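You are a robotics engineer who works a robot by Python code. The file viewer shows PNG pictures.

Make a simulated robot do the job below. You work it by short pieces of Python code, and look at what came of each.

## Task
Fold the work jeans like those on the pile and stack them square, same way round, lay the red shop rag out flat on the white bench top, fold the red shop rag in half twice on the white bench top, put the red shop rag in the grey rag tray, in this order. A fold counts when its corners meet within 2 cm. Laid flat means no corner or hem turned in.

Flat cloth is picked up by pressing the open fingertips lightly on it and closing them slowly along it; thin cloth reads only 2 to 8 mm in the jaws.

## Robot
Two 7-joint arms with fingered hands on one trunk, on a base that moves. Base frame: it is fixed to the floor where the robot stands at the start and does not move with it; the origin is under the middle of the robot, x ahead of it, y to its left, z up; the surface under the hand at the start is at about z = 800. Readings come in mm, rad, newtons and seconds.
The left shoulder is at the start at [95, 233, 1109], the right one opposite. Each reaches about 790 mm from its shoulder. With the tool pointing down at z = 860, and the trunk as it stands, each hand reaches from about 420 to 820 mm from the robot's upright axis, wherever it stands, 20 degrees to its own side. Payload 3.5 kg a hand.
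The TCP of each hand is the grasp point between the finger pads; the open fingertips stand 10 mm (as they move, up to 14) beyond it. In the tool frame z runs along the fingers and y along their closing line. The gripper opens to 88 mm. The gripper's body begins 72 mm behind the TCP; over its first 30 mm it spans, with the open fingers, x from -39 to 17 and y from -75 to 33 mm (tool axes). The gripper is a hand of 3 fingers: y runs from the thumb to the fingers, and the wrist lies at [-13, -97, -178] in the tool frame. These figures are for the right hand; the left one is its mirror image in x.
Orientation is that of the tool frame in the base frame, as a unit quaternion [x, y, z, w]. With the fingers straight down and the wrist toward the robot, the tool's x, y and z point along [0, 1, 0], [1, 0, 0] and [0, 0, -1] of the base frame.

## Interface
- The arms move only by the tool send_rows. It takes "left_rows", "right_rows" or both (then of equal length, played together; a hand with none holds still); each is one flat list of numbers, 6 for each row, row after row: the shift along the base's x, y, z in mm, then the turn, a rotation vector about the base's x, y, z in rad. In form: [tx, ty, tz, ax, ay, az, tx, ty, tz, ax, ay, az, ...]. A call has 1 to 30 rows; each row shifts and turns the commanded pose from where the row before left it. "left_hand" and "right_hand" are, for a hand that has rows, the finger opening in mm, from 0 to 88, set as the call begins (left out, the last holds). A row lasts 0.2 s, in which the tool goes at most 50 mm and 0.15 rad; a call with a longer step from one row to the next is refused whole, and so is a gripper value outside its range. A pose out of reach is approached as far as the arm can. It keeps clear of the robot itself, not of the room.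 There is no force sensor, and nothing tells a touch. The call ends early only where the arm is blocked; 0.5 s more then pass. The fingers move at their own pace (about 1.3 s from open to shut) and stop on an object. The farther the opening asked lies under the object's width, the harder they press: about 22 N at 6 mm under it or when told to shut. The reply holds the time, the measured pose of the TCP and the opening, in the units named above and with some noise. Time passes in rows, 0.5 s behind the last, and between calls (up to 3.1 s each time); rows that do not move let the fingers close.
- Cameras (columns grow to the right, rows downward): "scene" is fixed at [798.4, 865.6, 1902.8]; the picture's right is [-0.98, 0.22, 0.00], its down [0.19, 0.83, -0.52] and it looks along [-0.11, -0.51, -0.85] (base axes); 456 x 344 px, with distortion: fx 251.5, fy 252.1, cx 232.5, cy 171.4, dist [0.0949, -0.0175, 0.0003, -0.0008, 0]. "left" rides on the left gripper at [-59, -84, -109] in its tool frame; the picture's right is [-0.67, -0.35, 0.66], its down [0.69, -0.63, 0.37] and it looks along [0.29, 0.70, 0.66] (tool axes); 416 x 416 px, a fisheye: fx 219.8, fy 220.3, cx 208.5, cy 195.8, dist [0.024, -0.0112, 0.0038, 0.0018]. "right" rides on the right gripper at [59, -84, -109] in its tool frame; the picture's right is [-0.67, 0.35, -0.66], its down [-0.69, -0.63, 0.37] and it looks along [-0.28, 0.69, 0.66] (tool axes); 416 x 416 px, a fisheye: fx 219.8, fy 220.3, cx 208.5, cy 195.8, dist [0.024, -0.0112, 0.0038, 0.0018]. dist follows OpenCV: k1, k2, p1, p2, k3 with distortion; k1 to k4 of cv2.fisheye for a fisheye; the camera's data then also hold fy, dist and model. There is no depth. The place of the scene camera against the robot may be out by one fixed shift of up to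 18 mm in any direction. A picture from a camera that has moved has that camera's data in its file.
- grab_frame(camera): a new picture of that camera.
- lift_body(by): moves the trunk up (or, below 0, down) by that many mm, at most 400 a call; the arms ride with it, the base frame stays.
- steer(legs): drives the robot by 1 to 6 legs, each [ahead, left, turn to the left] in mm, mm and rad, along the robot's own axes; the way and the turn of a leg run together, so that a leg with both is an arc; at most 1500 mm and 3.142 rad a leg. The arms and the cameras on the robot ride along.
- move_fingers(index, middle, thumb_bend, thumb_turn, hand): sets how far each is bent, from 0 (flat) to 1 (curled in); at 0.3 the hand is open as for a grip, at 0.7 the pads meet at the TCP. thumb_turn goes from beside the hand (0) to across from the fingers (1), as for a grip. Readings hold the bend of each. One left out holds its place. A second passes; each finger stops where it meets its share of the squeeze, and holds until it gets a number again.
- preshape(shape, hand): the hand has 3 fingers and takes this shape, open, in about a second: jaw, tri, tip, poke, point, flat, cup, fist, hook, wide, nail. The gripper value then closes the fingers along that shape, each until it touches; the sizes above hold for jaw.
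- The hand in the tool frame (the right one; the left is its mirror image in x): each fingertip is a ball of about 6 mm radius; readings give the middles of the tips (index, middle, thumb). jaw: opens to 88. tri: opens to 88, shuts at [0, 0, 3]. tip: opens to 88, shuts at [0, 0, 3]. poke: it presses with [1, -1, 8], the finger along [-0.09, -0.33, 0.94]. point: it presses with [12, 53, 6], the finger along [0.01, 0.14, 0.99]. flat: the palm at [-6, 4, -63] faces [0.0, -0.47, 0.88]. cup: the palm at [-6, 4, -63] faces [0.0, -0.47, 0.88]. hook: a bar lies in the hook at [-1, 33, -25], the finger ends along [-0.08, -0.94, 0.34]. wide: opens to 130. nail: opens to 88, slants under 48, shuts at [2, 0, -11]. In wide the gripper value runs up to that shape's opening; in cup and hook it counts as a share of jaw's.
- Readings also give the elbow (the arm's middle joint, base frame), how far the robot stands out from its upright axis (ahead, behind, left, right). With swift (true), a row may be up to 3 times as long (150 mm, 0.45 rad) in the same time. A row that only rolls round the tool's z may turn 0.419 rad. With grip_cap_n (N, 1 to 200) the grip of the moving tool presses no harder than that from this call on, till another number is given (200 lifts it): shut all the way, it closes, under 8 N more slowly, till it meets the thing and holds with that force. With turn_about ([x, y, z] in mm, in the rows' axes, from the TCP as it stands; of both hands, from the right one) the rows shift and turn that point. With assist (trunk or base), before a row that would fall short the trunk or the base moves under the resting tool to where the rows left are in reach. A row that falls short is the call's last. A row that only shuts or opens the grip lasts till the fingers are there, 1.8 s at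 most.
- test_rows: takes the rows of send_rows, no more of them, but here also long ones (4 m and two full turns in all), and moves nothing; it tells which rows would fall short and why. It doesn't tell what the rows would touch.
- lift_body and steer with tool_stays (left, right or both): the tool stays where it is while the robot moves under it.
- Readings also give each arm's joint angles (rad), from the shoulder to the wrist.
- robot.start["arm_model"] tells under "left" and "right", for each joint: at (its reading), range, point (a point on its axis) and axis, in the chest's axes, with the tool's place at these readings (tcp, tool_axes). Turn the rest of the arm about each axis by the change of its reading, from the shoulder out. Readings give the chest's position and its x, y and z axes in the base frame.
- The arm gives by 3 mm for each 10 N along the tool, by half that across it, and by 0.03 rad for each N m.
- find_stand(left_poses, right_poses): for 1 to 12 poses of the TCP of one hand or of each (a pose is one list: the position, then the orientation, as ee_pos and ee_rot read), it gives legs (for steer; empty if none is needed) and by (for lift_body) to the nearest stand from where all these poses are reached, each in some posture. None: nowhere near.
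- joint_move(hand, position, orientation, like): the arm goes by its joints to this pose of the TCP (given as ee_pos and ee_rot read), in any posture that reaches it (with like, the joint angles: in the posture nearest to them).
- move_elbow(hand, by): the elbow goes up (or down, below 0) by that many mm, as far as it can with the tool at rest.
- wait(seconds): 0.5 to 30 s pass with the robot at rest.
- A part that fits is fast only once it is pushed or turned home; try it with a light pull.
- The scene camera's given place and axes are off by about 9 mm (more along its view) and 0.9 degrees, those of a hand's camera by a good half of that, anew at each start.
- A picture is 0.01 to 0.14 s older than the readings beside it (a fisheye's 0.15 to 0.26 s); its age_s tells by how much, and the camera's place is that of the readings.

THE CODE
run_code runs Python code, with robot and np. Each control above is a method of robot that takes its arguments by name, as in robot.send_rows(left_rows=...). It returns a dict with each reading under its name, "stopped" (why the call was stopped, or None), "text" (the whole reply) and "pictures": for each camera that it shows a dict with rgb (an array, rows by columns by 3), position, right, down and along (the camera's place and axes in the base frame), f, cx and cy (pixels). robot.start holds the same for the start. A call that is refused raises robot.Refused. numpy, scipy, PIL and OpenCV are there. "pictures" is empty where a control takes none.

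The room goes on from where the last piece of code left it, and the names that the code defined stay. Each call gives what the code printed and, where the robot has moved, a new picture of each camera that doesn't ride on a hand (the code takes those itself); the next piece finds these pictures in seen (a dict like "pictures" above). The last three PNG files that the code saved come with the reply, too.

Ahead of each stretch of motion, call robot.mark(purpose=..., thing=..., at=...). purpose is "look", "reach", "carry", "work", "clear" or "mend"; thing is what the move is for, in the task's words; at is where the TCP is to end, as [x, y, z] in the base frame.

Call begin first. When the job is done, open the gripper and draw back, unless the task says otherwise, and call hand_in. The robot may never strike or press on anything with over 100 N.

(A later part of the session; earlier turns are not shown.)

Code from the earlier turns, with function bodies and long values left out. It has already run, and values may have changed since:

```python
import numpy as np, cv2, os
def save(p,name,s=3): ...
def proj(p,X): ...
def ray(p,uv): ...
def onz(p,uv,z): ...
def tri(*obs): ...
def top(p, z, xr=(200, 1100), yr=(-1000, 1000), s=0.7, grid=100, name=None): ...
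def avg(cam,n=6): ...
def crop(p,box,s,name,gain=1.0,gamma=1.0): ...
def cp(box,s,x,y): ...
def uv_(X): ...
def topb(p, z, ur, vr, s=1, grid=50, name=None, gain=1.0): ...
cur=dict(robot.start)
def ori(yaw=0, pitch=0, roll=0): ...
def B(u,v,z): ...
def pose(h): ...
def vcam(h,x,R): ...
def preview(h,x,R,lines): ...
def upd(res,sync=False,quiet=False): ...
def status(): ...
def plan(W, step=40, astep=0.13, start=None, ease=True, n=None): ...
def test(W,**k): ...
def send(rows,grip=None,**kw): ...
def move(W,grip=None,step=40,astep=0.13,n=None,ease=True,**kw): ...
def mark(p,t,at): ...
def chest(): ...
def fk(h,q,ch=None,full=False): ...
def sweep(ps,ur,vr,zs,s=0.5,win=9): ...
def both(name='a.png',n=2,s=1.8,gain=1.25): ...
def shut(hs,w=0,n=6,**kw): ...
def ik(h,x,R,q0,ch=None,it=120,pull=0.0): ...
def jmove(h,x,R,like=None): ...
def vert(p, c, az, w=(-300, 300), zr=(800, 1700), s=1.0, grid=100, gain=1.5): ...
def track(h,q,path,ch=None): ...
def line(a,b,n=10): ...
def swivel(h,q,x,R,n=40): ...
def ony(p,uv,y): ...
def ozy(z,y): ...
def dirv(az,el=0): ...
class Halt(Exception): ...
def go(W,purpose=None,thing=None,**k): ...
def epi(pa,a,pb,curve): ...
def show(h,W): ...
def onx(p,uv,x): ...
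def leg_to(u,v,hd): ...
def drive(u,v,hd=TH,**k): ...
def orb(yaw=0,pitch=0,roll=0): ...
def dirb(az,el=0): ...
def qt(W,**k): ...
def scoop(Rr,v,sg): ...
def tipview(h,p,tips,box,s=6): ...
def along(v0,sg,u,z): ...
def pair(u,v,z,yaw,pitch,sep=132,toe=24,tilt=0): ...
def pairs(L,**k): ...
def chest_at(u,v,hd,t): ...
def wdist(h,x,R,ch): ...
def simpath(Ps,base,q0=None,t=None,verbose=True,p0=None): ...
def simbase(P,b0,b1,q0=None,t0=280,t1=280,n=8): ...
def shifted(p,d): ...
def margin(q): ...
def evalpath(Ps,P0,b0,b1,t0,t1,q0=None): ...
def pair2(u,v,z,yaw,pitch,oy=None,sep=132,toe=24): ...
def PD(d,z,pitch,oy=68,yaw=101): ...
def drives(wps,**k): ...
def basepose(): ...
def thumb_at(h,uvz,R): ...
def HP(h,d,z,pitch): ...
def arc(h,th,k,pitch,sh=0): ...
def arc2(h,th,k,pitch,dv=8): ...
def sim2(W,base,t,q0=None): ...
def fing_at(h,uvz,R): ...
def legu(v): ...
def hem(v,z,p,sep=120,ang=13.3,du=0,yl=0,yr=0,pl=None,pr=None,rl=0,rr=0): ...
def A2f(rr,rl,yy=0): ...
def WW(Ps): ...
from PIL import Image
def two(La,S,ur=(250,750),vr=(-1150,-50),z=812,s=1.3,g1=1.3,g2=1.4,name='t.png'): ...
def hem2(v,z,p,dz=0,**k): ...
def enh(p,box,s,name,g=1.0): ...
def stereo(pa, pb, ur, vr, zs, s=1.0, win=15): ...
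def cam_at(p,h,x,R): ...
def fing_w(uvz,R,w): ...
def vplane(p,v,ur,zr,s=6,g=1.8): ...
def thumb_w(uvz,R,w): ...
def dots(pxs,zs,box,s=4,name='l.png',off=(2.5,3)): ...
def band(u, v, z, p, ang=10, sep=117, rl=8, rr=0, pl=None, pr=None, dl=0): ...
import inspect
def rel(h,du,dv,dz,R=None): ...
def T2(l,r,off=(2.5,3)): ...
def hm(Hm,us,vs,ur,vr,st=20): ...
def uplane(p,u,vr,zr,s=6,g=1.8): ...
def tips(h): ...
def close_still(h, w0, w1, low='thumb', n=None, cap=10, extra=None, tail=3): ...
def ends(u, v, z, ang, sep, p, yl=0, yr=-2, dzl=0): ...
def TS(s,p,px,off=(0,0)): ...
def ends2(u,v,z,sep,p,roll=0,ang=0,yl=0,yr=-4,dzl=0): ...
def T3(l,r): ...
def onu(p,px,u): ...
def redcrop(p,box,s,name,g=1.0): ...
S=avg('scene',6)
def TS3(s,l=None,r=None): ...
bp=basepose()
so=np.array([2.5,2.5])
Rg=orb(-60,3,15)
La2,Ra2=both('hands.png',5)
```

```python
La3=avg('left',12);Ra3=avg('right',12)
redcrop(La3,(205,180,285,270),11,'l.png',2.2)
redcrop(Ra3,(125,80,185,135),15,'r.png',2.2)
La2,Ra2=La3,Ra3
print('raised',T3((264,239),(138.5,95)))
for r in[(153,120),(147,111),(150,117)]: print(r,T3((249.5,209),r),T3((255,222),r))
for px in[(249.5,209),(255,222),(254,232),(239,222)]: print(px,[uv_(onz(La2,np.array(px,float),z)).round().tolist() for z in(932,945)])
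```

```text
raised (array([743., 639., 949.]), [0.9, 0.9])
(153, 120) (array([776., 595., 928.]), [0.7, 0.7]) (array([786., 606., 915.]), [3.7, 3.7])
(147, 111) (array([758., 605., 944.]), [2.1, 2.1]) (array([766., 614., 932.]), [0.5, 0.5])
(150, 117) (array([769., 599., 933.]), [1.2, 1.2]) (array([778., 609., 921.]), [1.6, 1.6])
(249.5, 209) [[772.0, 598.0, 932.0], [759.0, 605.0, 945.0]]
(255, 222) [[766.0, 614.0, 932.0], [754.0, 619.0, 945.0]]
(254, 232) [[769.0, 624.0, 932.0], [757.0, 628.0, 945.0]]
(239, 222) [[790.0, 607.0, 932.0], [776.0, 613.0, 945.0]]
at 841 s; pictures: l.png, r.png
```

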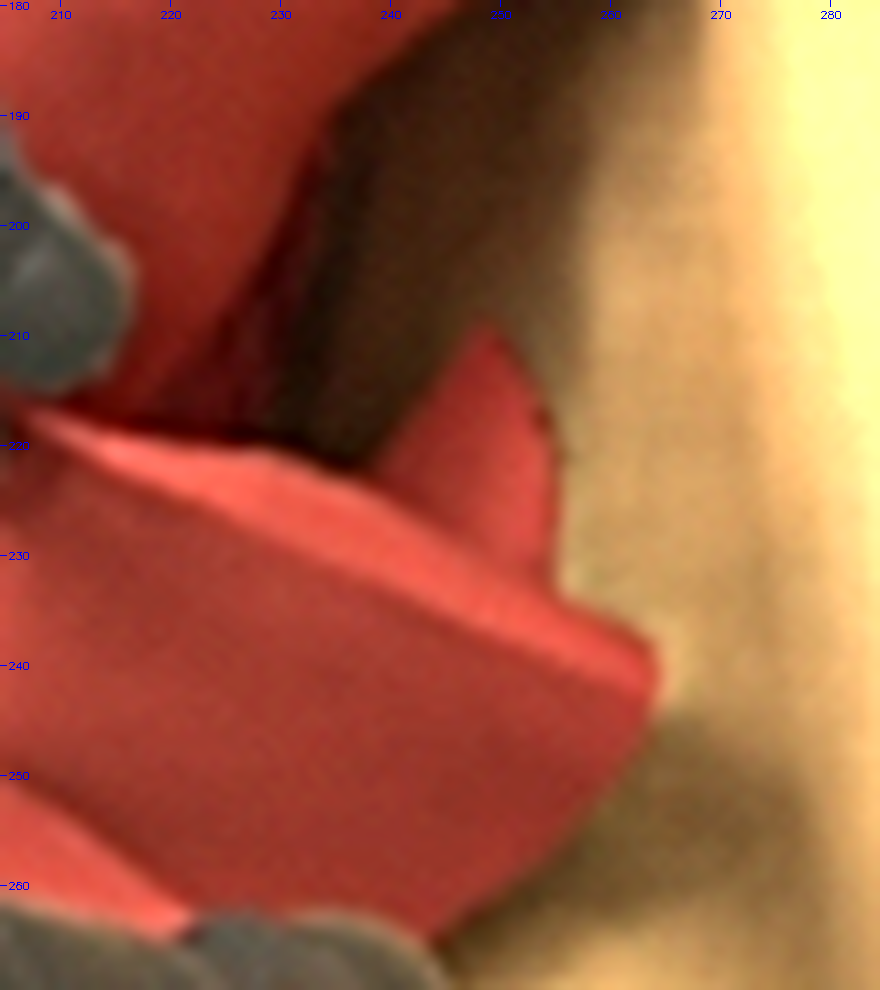

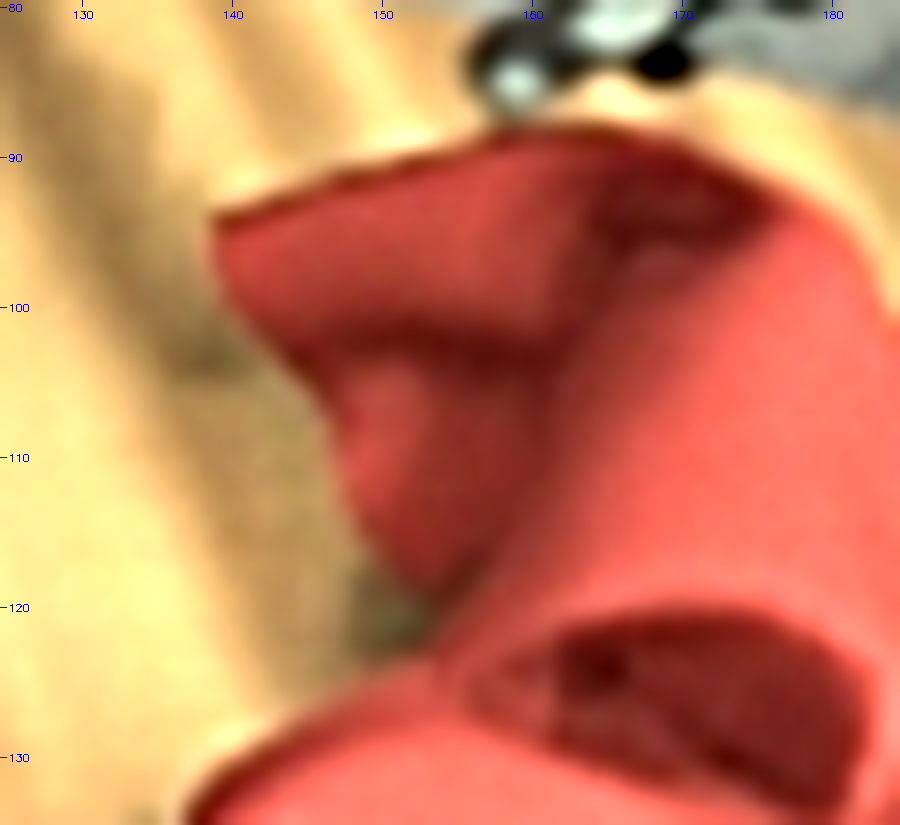

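```python
Rg=orb(-66,-8,15)
go({'left':[(B(738,638,980),Rg),(B(750,636,950),Rg)]},'reach','red shop rag',step=16)
print(tips('left'))
ok=send({'left':np.zeros((6,6))},grip={'left':0},grip_cap_n=10)
print(cur['left_gripper_width'])
go({'left':[(B(745,630,1000),Rg),(B(715,605,1130),orb(-45,-5,8))]},'carry','red shop rag',step=28,grip_cap_n=10)
status()
La2,Ra2=both('hands.png',3)
S=avg('scene',3)
redcrop(S,(200,190,330,320),7,'sc.png',1.3);
```

```text
[array([759.4, 612.9, 942.3]), array([772. , 617. , 945.8]), array([740.7, 662.3, 951.8])]
0.0
left [ 629.1  695.9 1130.6] bench [ 716.7  605.3 1130.6] w 0.0 err [1.6 0.6 0.6] 0.005 elbow [293.8, 801.3, 1195.8] q [ 2.08  0.87 -1.18  0.87  2.25 -1.71  0.2 ]
right [ 546.1  433.5 1084.9] bench [ 599.3  356.4 1084.9] w 48.3 err [-1.2 -0.4 -0.9] 0.002 elbow [408.9, 202.5, 1018.8] q [ 1.49  0.49 -0.21  1.76  1.87 -2.55  1.43]
t 847.7 base [-24.0, 429.5, 0.137] trunk [-150.0, 305.0] chest [25.3, 434.0, 1068.7]
at 850 s; pictures: scene, hands.png, sc.png
```

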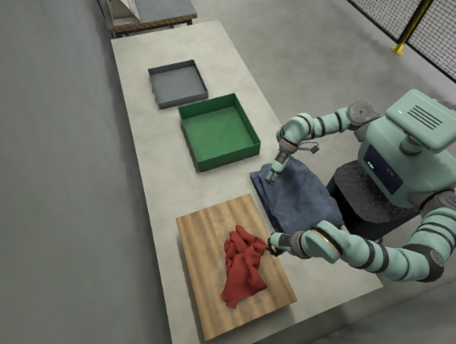

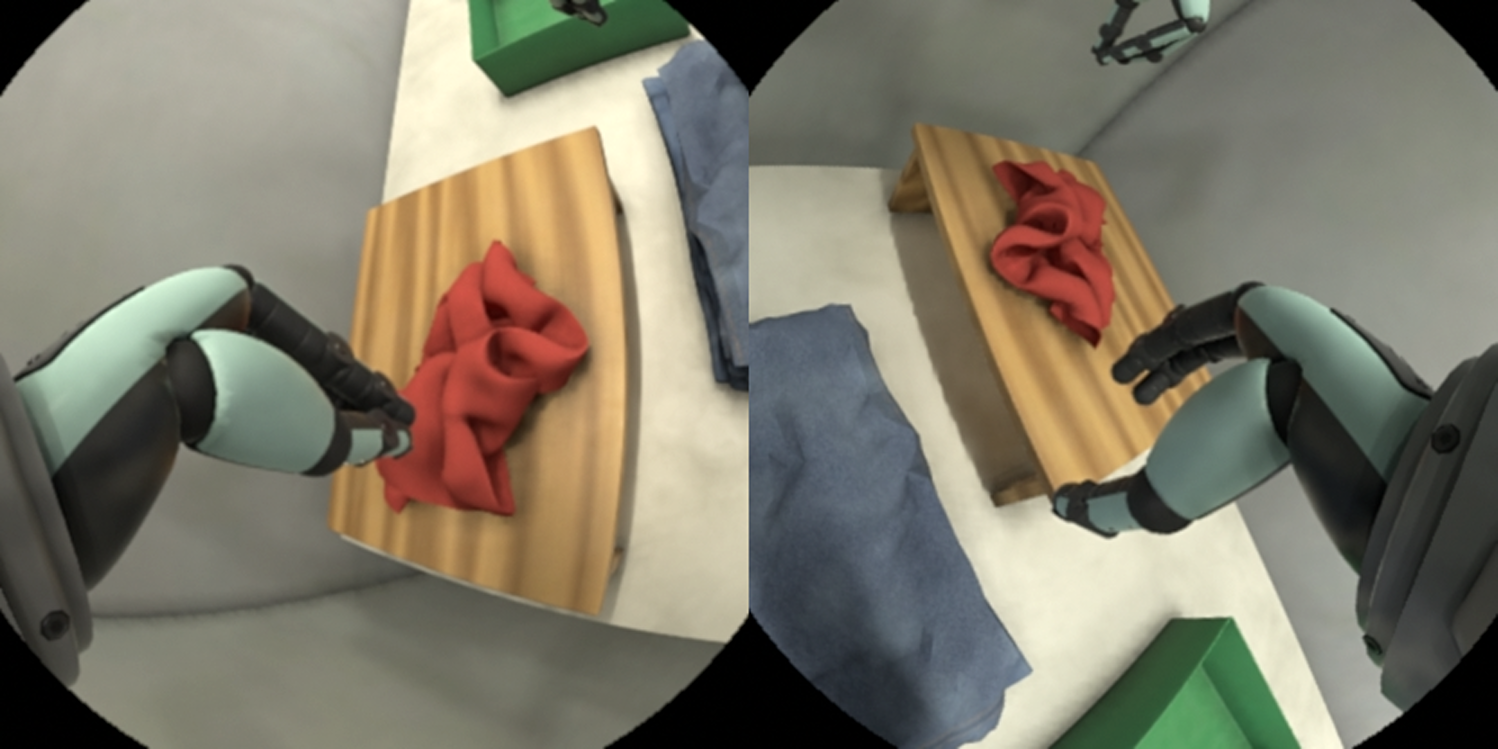

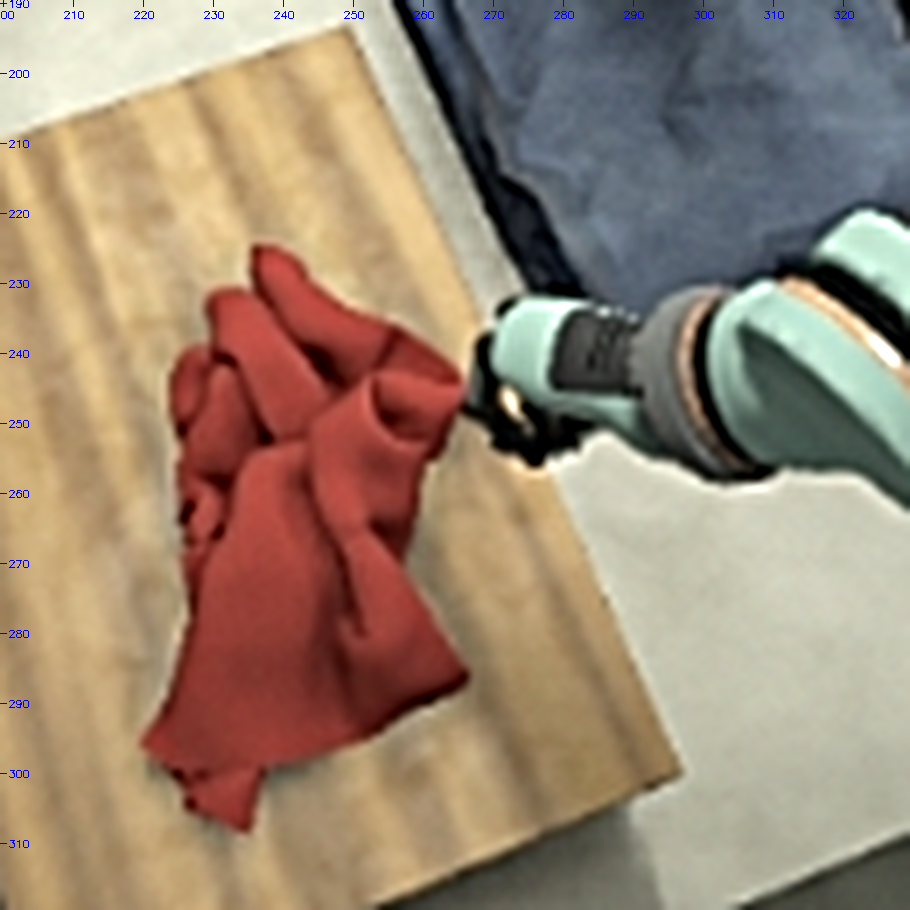

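```python
La2=avg('left',10);Ra2=avg('right',10);S=avg('scene',10)
redcrop(La2,(195,120,345,300),6,'l.png',1.5)
redcrop(Ra2,(120,80,220,200),8,'r.png',1.5)
topb(La2,940,(660,960),(380,760),s=2.8,grid=50,name='t.png',gain=1.5)
print('flap',T3((285,286),(135.5,90)))
for px in[(222,284),(212,258),(285,286),(276,134)]: print(px,[uv_(onz(La2,np.array(px,float),z)).round().tolist() for z in(932,945)])
for px in[(235,308.3),(219.7,295.5),(266,286)]: print(px,[uv_(onz(S,np.array(px,float)-so,z)).round().tolist() for z in(932,945)])
```

```text
flap (array([750., 666., 939.]), [2.9, 2.9])
(222, 284) [[874.0, 690.0, 932.0], [863.0, 687.0, 945.0]]
(212, 258) [[907.0, 647.0, 932.0], [894.0, 645.0, 945.0]]
(285, 286) [[751.0, 669.0, 932.0], [745.0, 666.0, 945.0]]
(276, 134) [[786.0, 421.0, 932.0], [778.0, 429.0, 945.0]]
(235, 308.3) [[884.0, 689.0, 932.0], [885.0, 690.0, 945.0]]
(219.7, 295.5) [[921.0, 636.0, 932.0], [920.0, 637.0, 945.0]]
(266, 286) [[759.0, 664.0, 932.0], [761.0, 666.0, 945.0]]
at 857 s; pictures: l.png, r.png, t.png
```

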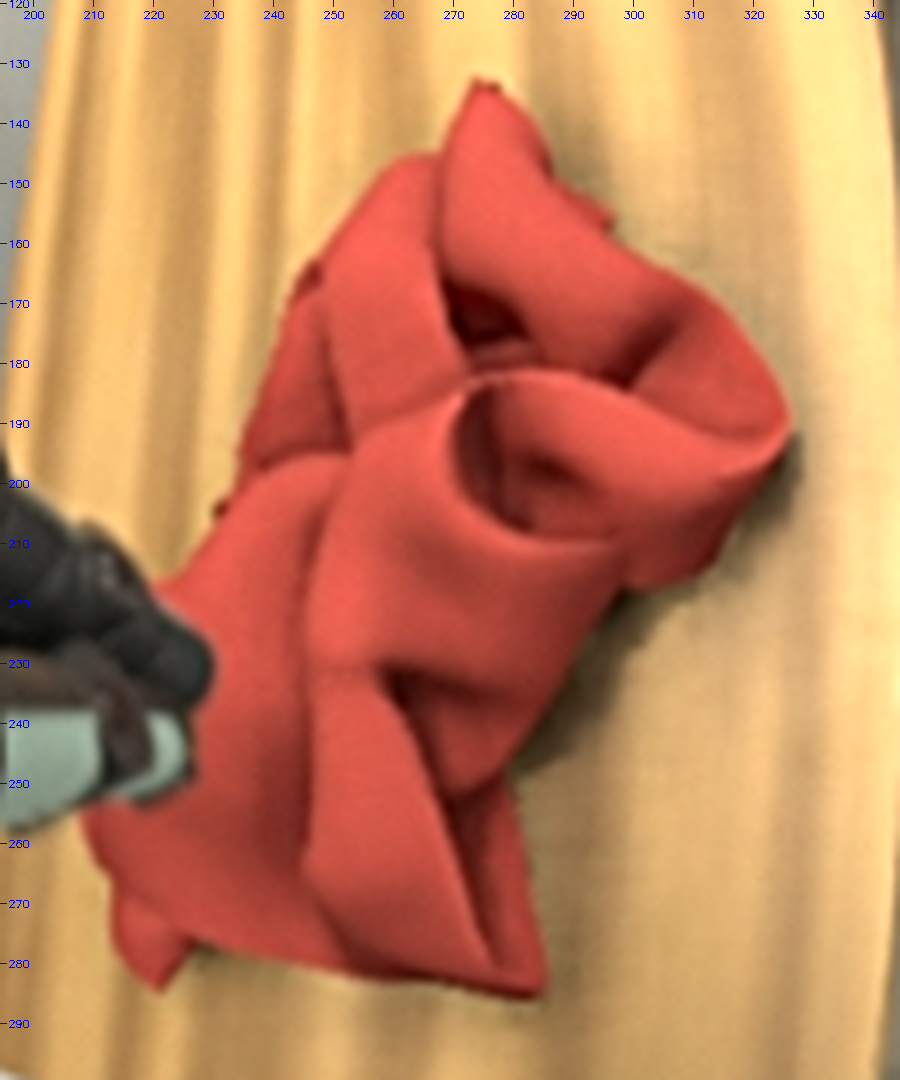

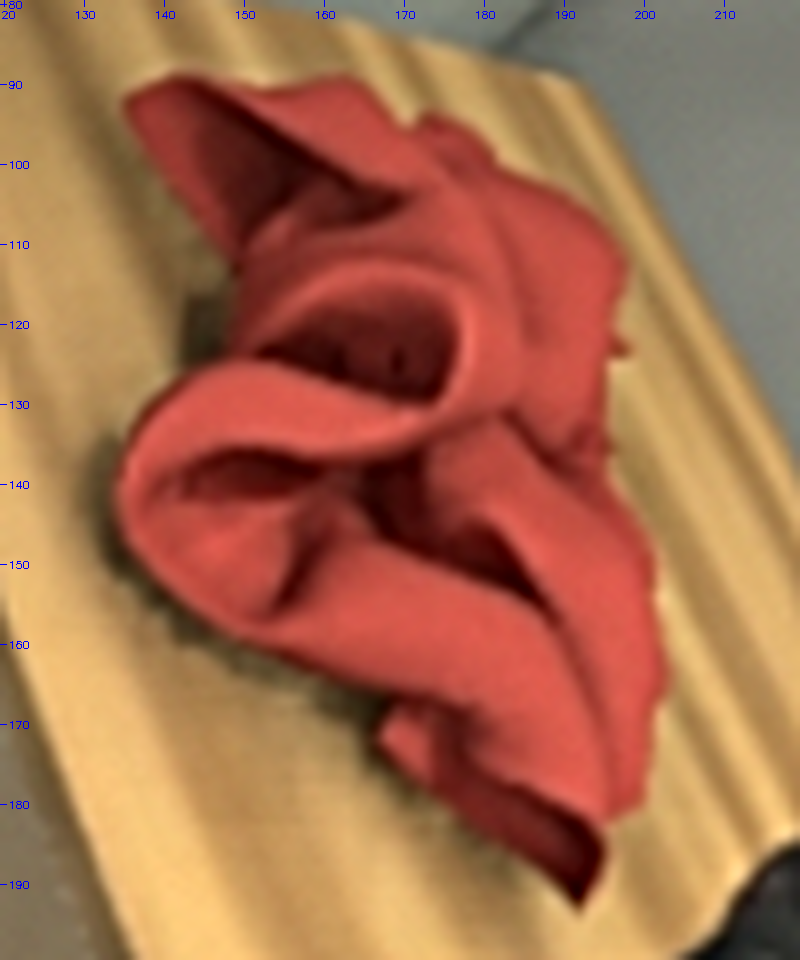

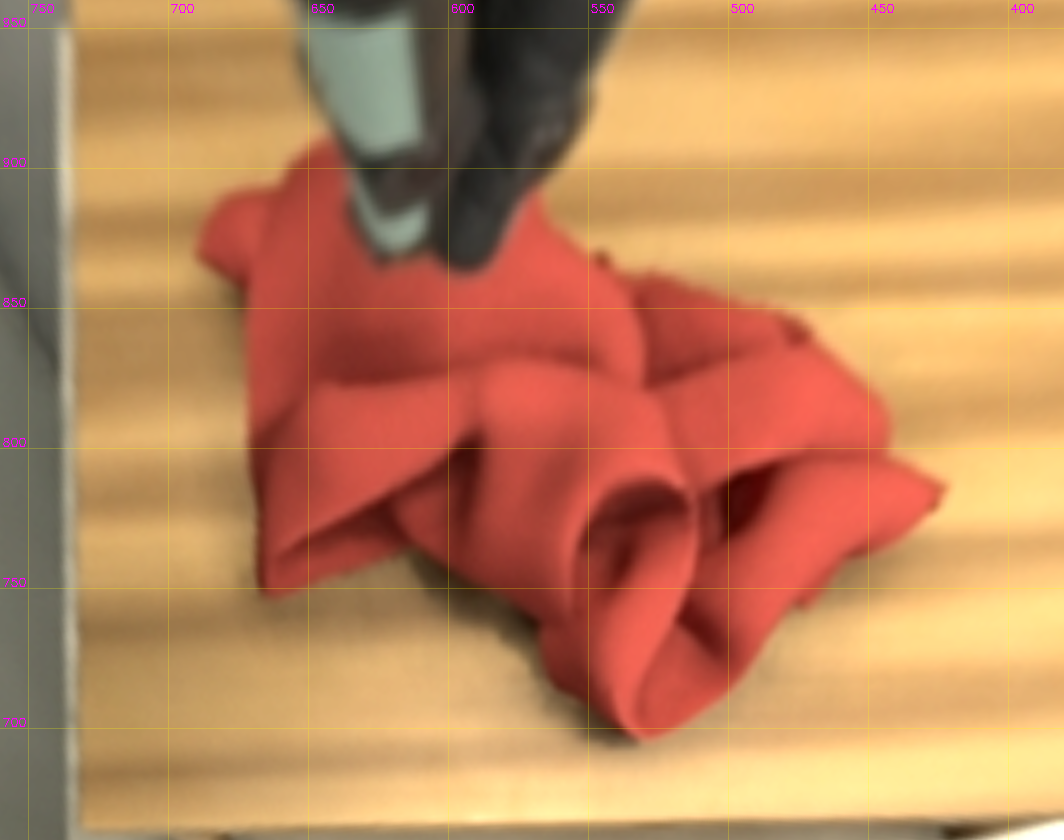

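```python
Rg=orb(-35,2,2)
W={'left':[(B(752,645,1020),Rg),(B(764,656,960),Rg)]}
print(qt({'left':W['left']+[(B(764,656,937),Rg)]}))
go(W,'mend','red shop rag',step=34,grip={'left':34})
print(tips('left'))
La2,Ra2=both('hands.png',3)
topb(La2,934,(700,840),(580,720),s=6,grid=20,name='t.png',gain=1.6)
go({'left':[(B(764,656,941),Rg)]},step=8)
status();print(tips('left'))
```

```text
every row is in reach
[array([781.8, 638.3, 959.7]), array([789.6, 650.4, 958.8]), array([745.2, 668.8, 958.2])]
left [669.1 753.3 943.2] bench [764.  656.9 943.2] w 33.6 err [-0.1  0.8  2.2] 0.005 elbow [295.7, 852.9, 1098.0] q [ 1.7   0.96 -1.21  1.    2.05 -1.15  0.05]
right [ 545.7  433.8 1085.2] bench [ 598.9  356.8 1085.2] w 48.3 err [-1.6 -0.1 -0.6] 0.0 elbow [412.0, 202.2, 1019.7] q [ 1.5   0.5  -0.22  1.76  1.88 -2.55  1.44]
t 862.5 base [-24.0, 429.5, 0.137] trunk [-150.0, 305.0] chest [24.5, 434.8, 1065.5]
[array([781.5, 639. , 941.3]), array([789.3, 651. , 940.5]), array([744.9, 669.5, 939.8])]
at 863 s; pictures: scene, hands.png, t.png
```

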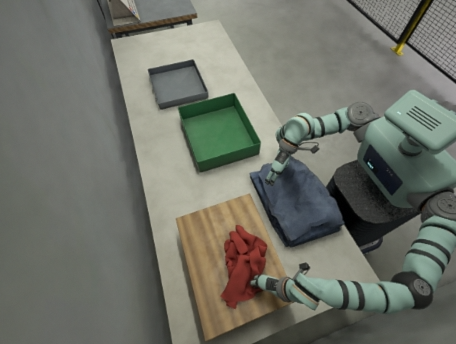

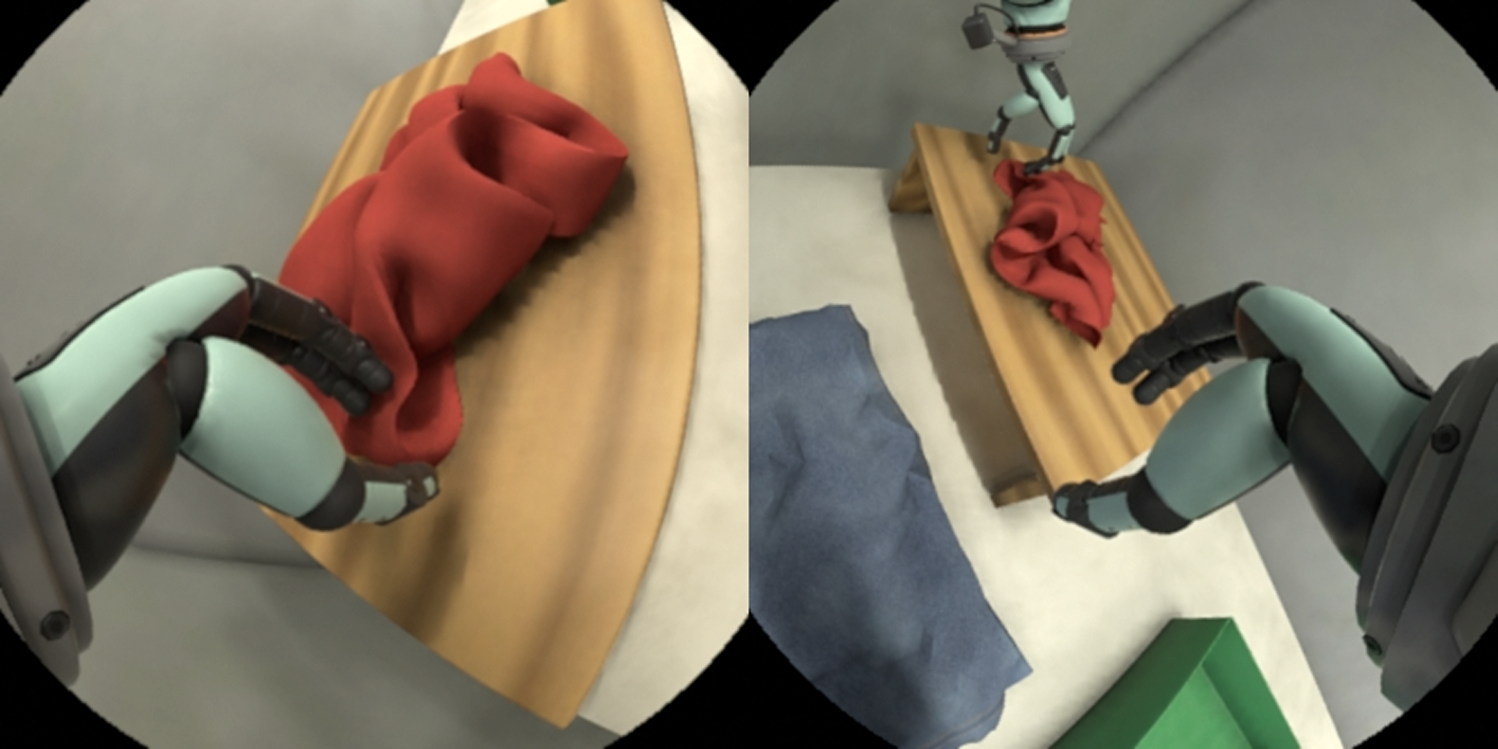

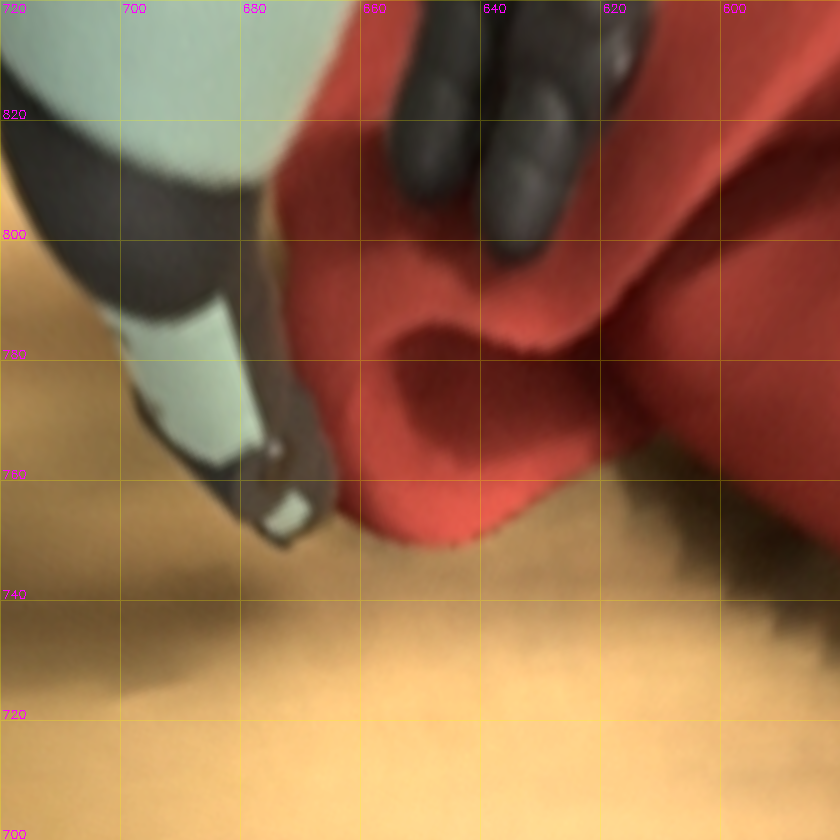

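```python
go({'left':[(B(764,655,936),Rg)]},n=2)
status();print(tips('left'))
La3=avg('left',3)
ok=send({'left':np.zeros((6,6))},grip={'left':0},grip_cap_n=14)
print(cur['left_gripper_width'],tips('left'))
go({'left':[(B(762,652,965),Rg),(B(752,642,1010),Rg)]},'carry','red shop rag',step=20,grip_cap_n=14)
print(cur['left_gripper_width'])
redcrop(La3,(150,150,330,330),5,'l0.png',1.5)
La2,Ra2=both('hands.png',3)
```

```text
left [669.4 751.5 941.9] bench [764.1 655.  941.9] w 33.7 err [0.  0.  5.9] 0.008 elbow [295.1, 851.7, 1093.5] q [ 1.69  0.96 -1.21  1.    2.04 -1.13  0.05]
right [ 545.5  433.5 1085.1] bench [ 598.7  356.5 1085.1] w 48.3 err [-1.8 -0.4 -0.7] 0.0 elbow [410.7, 202.8, 1018.3] q [ 1.5   0.49 -0.21  1.75  1.88 -2.55  1.44]
t 863.5 base [-24.0, 429.5, 0.137] trunk [-150.0, 305.0] chest [23.8, 434.8, 1066.2]
[array([780.4, 639.7, 938.5]), array([788.3, 649.6, 940.2]), array([745. , 667.6, 938.3])]
0.0 [array([773.5, 642.3, 938.9]), array([777.3, 657.9, 938.6]), array([762.9, 655.2, 938.6])]
0.0
at 868 s; pictures: scene, l0.png, hands.png
```

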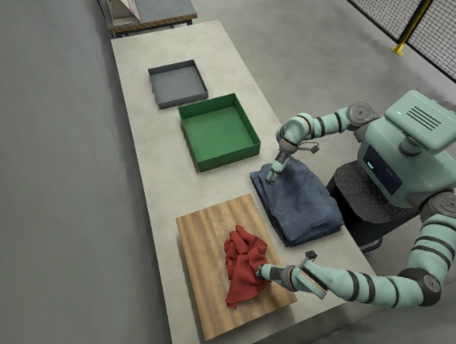

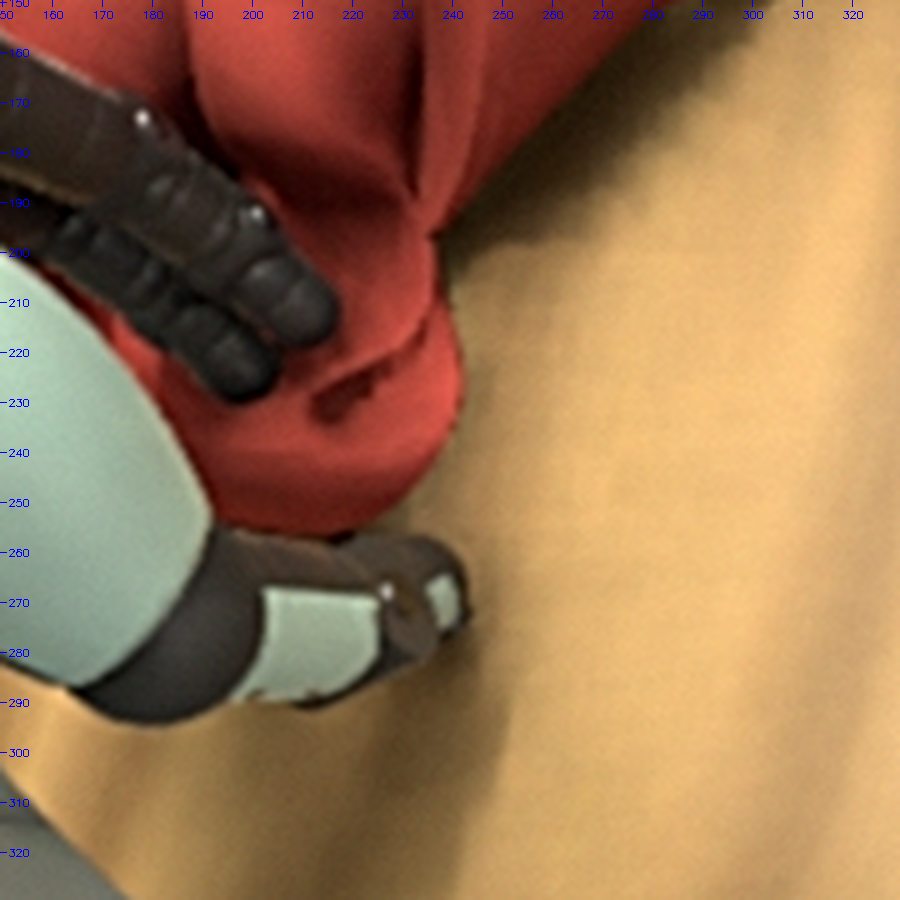

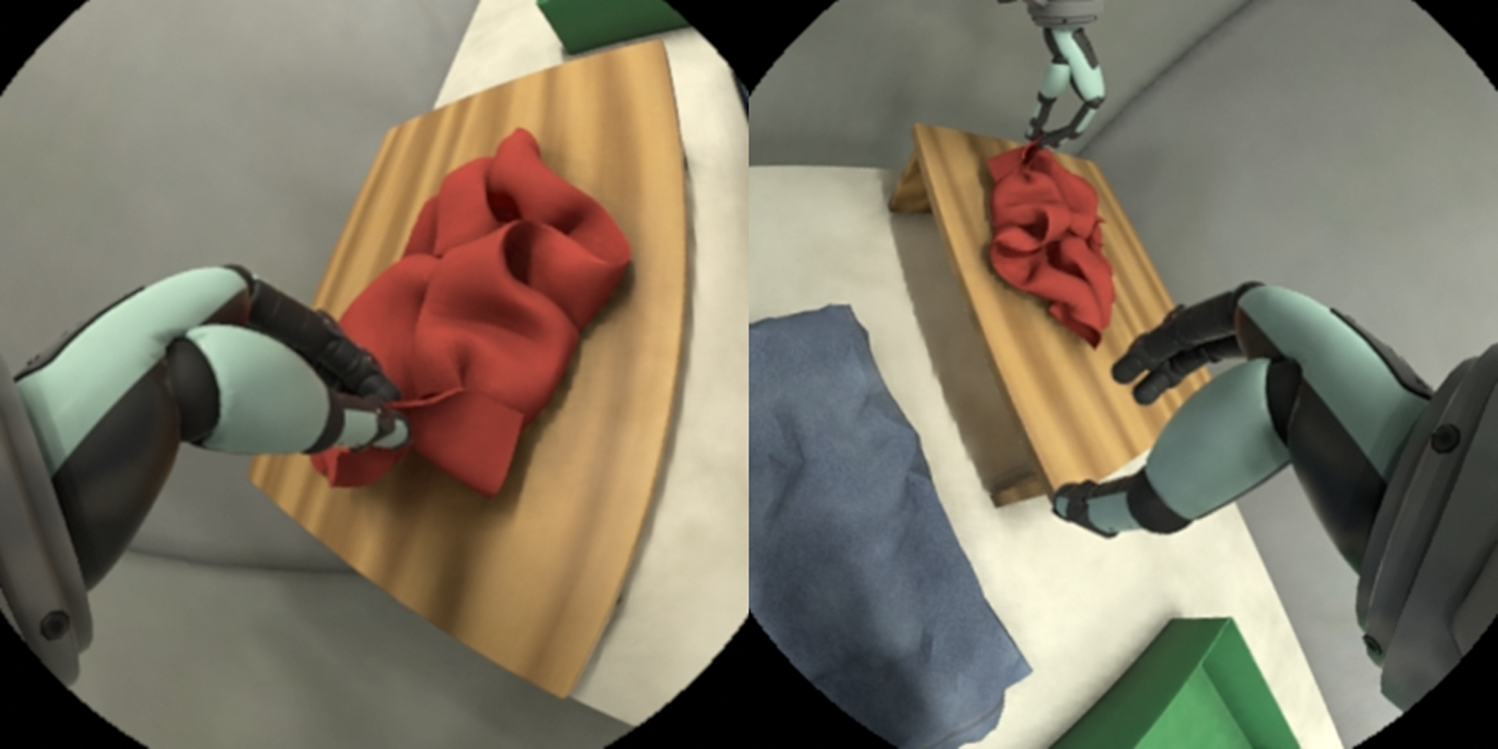

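```python
mark('carry','red shop rag',B(620,470,1530))
W={'left':[(B(735,610,1120),orb(-35,10,0)),(B(715,585,1230),orb(-35,25,0))],'right':[(B(580,320,1070),orb(35,10,0)),(B(560,280,1050),orb(40,18,0))]}
go(W,step=32,grip_cap_n=16)
res=upd(robot.lift_body(by=280),sync=True)
status()
S=avg('scene',2);redcrop(S,(170,120,400,320),4,'sc.png',1.3);
La2,Ra2=both('hands.png',2)
```

```text
left [ 633.9  675.1 1509.1] bench [ 718.6  584.1 1509.1] w 0.0 err [0. 0. 0.] 0.0 elbow [246.2, 749.9, 1475.7] q [ 1.76  0.61 -0.5   0.54  1.73 -1.4   0.03]
right [ 515.7  351.4 1327.3] bench [ 558.1  279.1 1327.3] w 48.3 err [0. 0. 0.] 0.0 elbow [285.2, 27.3, 1331.7] q [ 1.07  1.   -0.52  1.84  1.68 -1.37  0.65]
t 875.6 base [-24.0, 429.5, 0.137] trunk [-430.0, 25.0] chest [-46.5, 423.2, 1354.5]
at 877 s; pictures: scene, sc.png, hands.png
```

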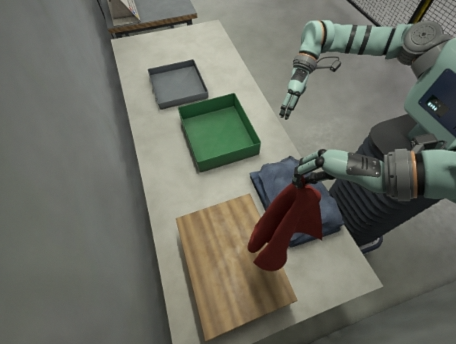

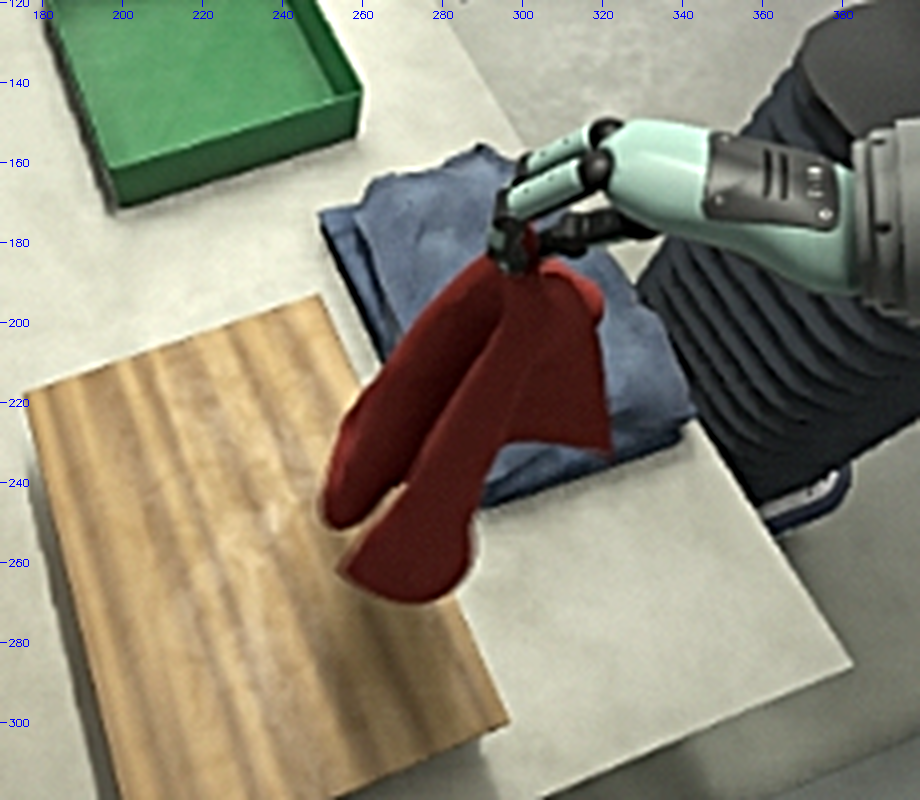

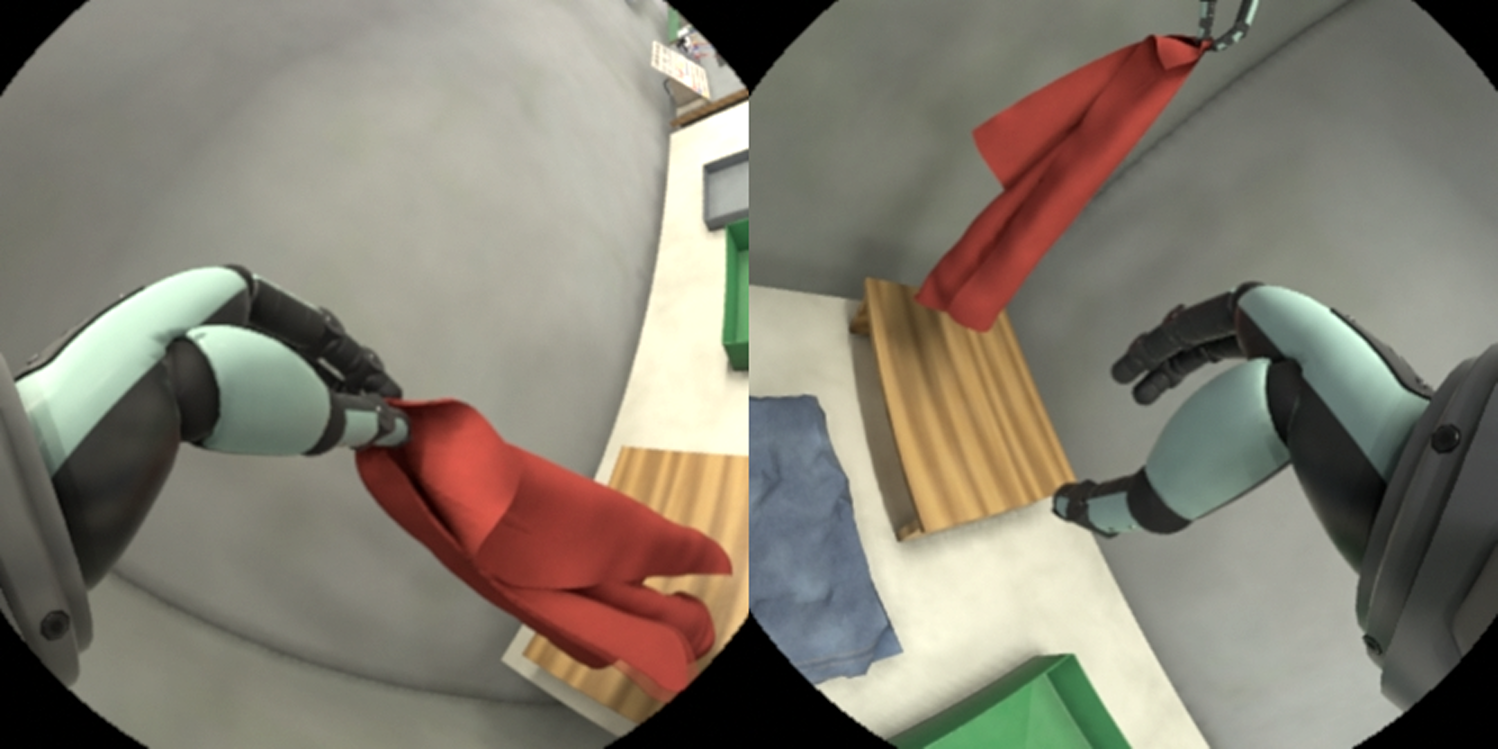

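```python
La2=avg('left',4);Ra2=avg('right',4);S=avg('scene',4)
redcrop(S,(235,160,345,280),8,'sc.png',1.9)
redcrop(Ra2,(80,0,280,200),5,'r.png',1.4)
redcrop(La2,(180,200,416,400),4.5,'l.png',1.3);
```

```text
at 880 s; pictures: sc.png, r.png, l.png
```

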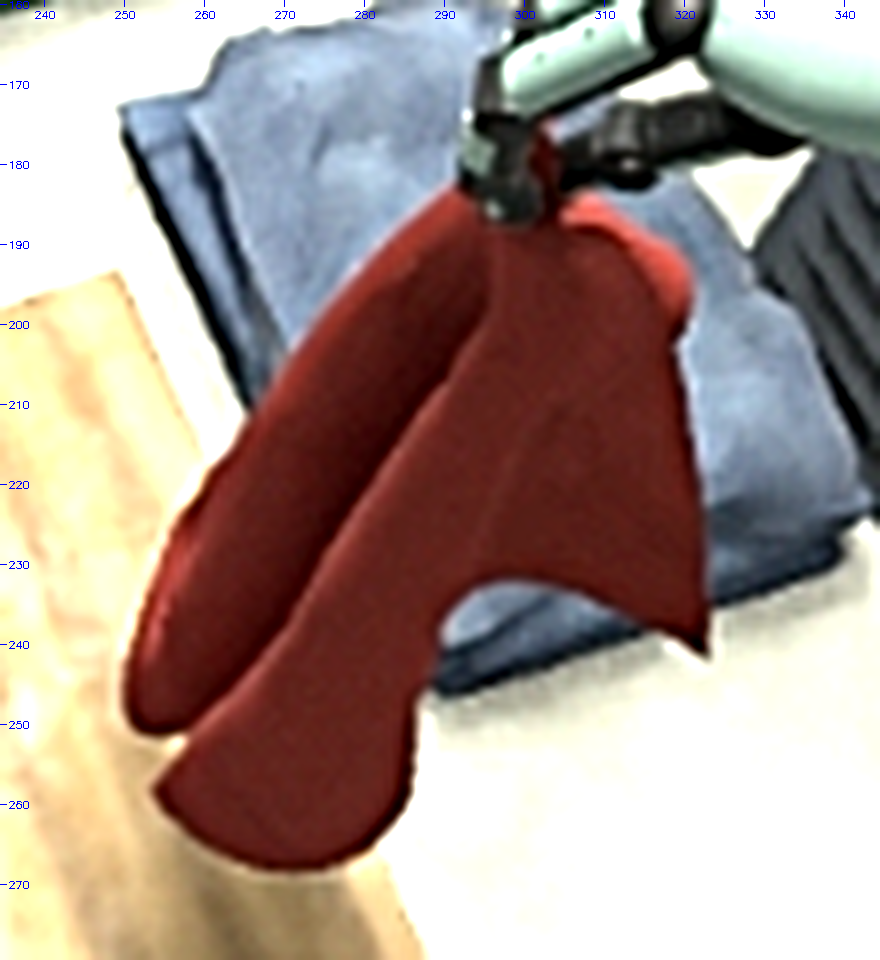

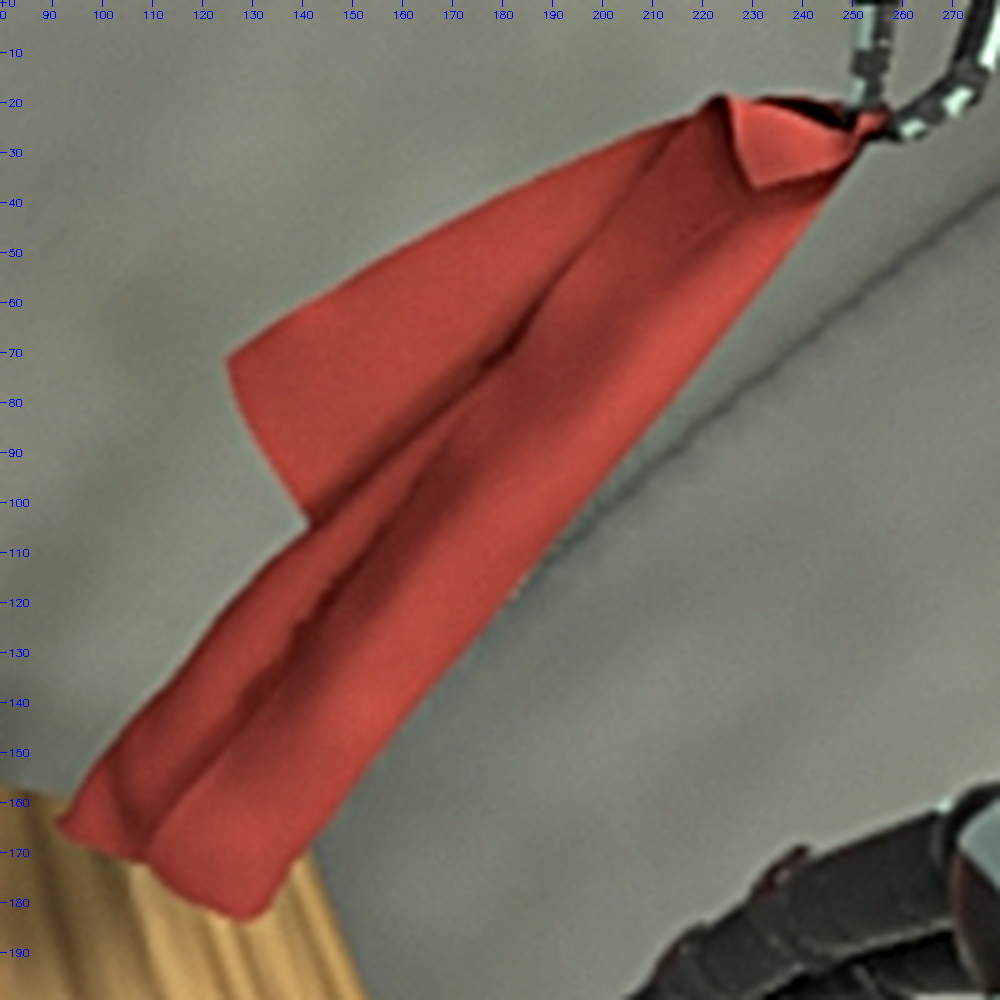

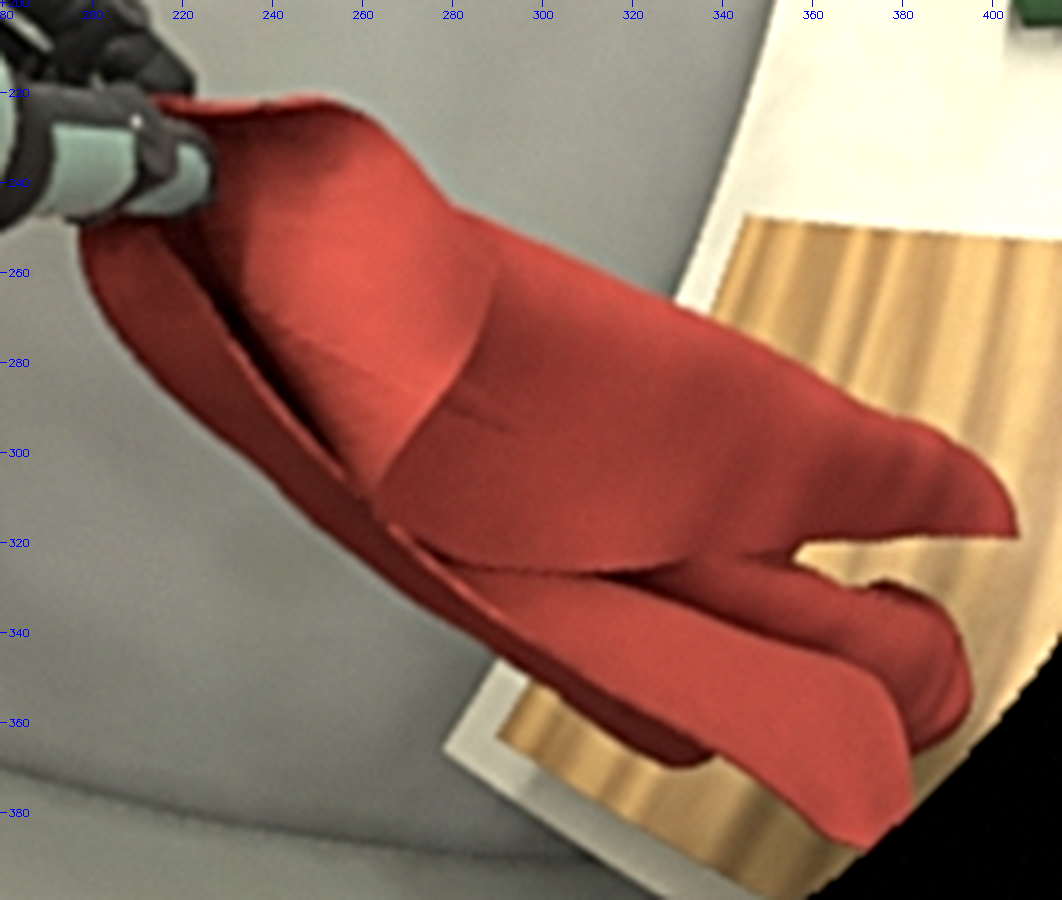

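```python
status()
S=avg('scene',3)
La2,Ra2=both('a2',3)
import inspect
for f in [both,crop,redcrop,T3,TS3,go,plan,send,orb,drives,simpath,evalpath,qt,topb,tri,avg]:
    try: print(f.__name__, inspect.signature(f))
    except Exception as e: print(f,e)
```

```text
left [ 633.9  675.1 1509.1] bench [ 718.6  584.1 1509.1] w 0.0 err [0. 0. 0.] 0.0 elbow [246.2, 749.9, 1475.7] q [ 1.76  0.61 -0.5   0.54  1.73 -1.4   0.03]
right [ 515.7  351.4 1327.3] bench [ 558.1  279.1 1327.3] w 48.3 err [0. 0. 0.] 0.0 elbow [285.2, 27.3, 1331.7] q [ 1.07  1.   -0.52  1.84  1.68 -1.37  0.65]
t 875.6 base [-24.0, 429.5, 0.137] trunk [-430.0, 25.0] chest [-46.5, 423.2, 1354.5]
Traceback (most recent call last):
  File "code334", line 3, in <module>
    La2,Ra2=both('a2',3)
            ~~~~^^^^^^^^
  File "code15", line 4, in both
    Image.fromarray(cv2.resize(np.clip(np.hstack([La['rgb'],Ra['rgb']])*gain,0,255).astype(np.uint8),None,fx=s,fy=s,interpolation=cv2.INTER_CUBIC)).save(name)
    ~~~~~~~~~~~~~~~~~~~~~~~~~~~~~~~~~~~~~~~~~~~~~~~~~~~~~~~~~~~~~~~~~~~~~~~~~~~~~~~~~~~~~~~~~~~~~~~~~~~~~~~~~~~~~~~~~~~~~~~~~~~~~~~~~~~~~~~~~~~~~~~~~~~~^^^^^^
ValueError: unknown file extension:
at 880 s; pictures: none, as the robot has not moved
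```

```python
La2,Ra2=both('a2.png',3)
Image.fromarray(cv2.resize(np.clip(S['rgb'],0,255).astype(np.uint8),None,fx=3,fy=3,interpolation=cv2.INTER_CUBIC)).save('s.png')
```

```text
at 880 s; pictures: a2.png, s.png
```

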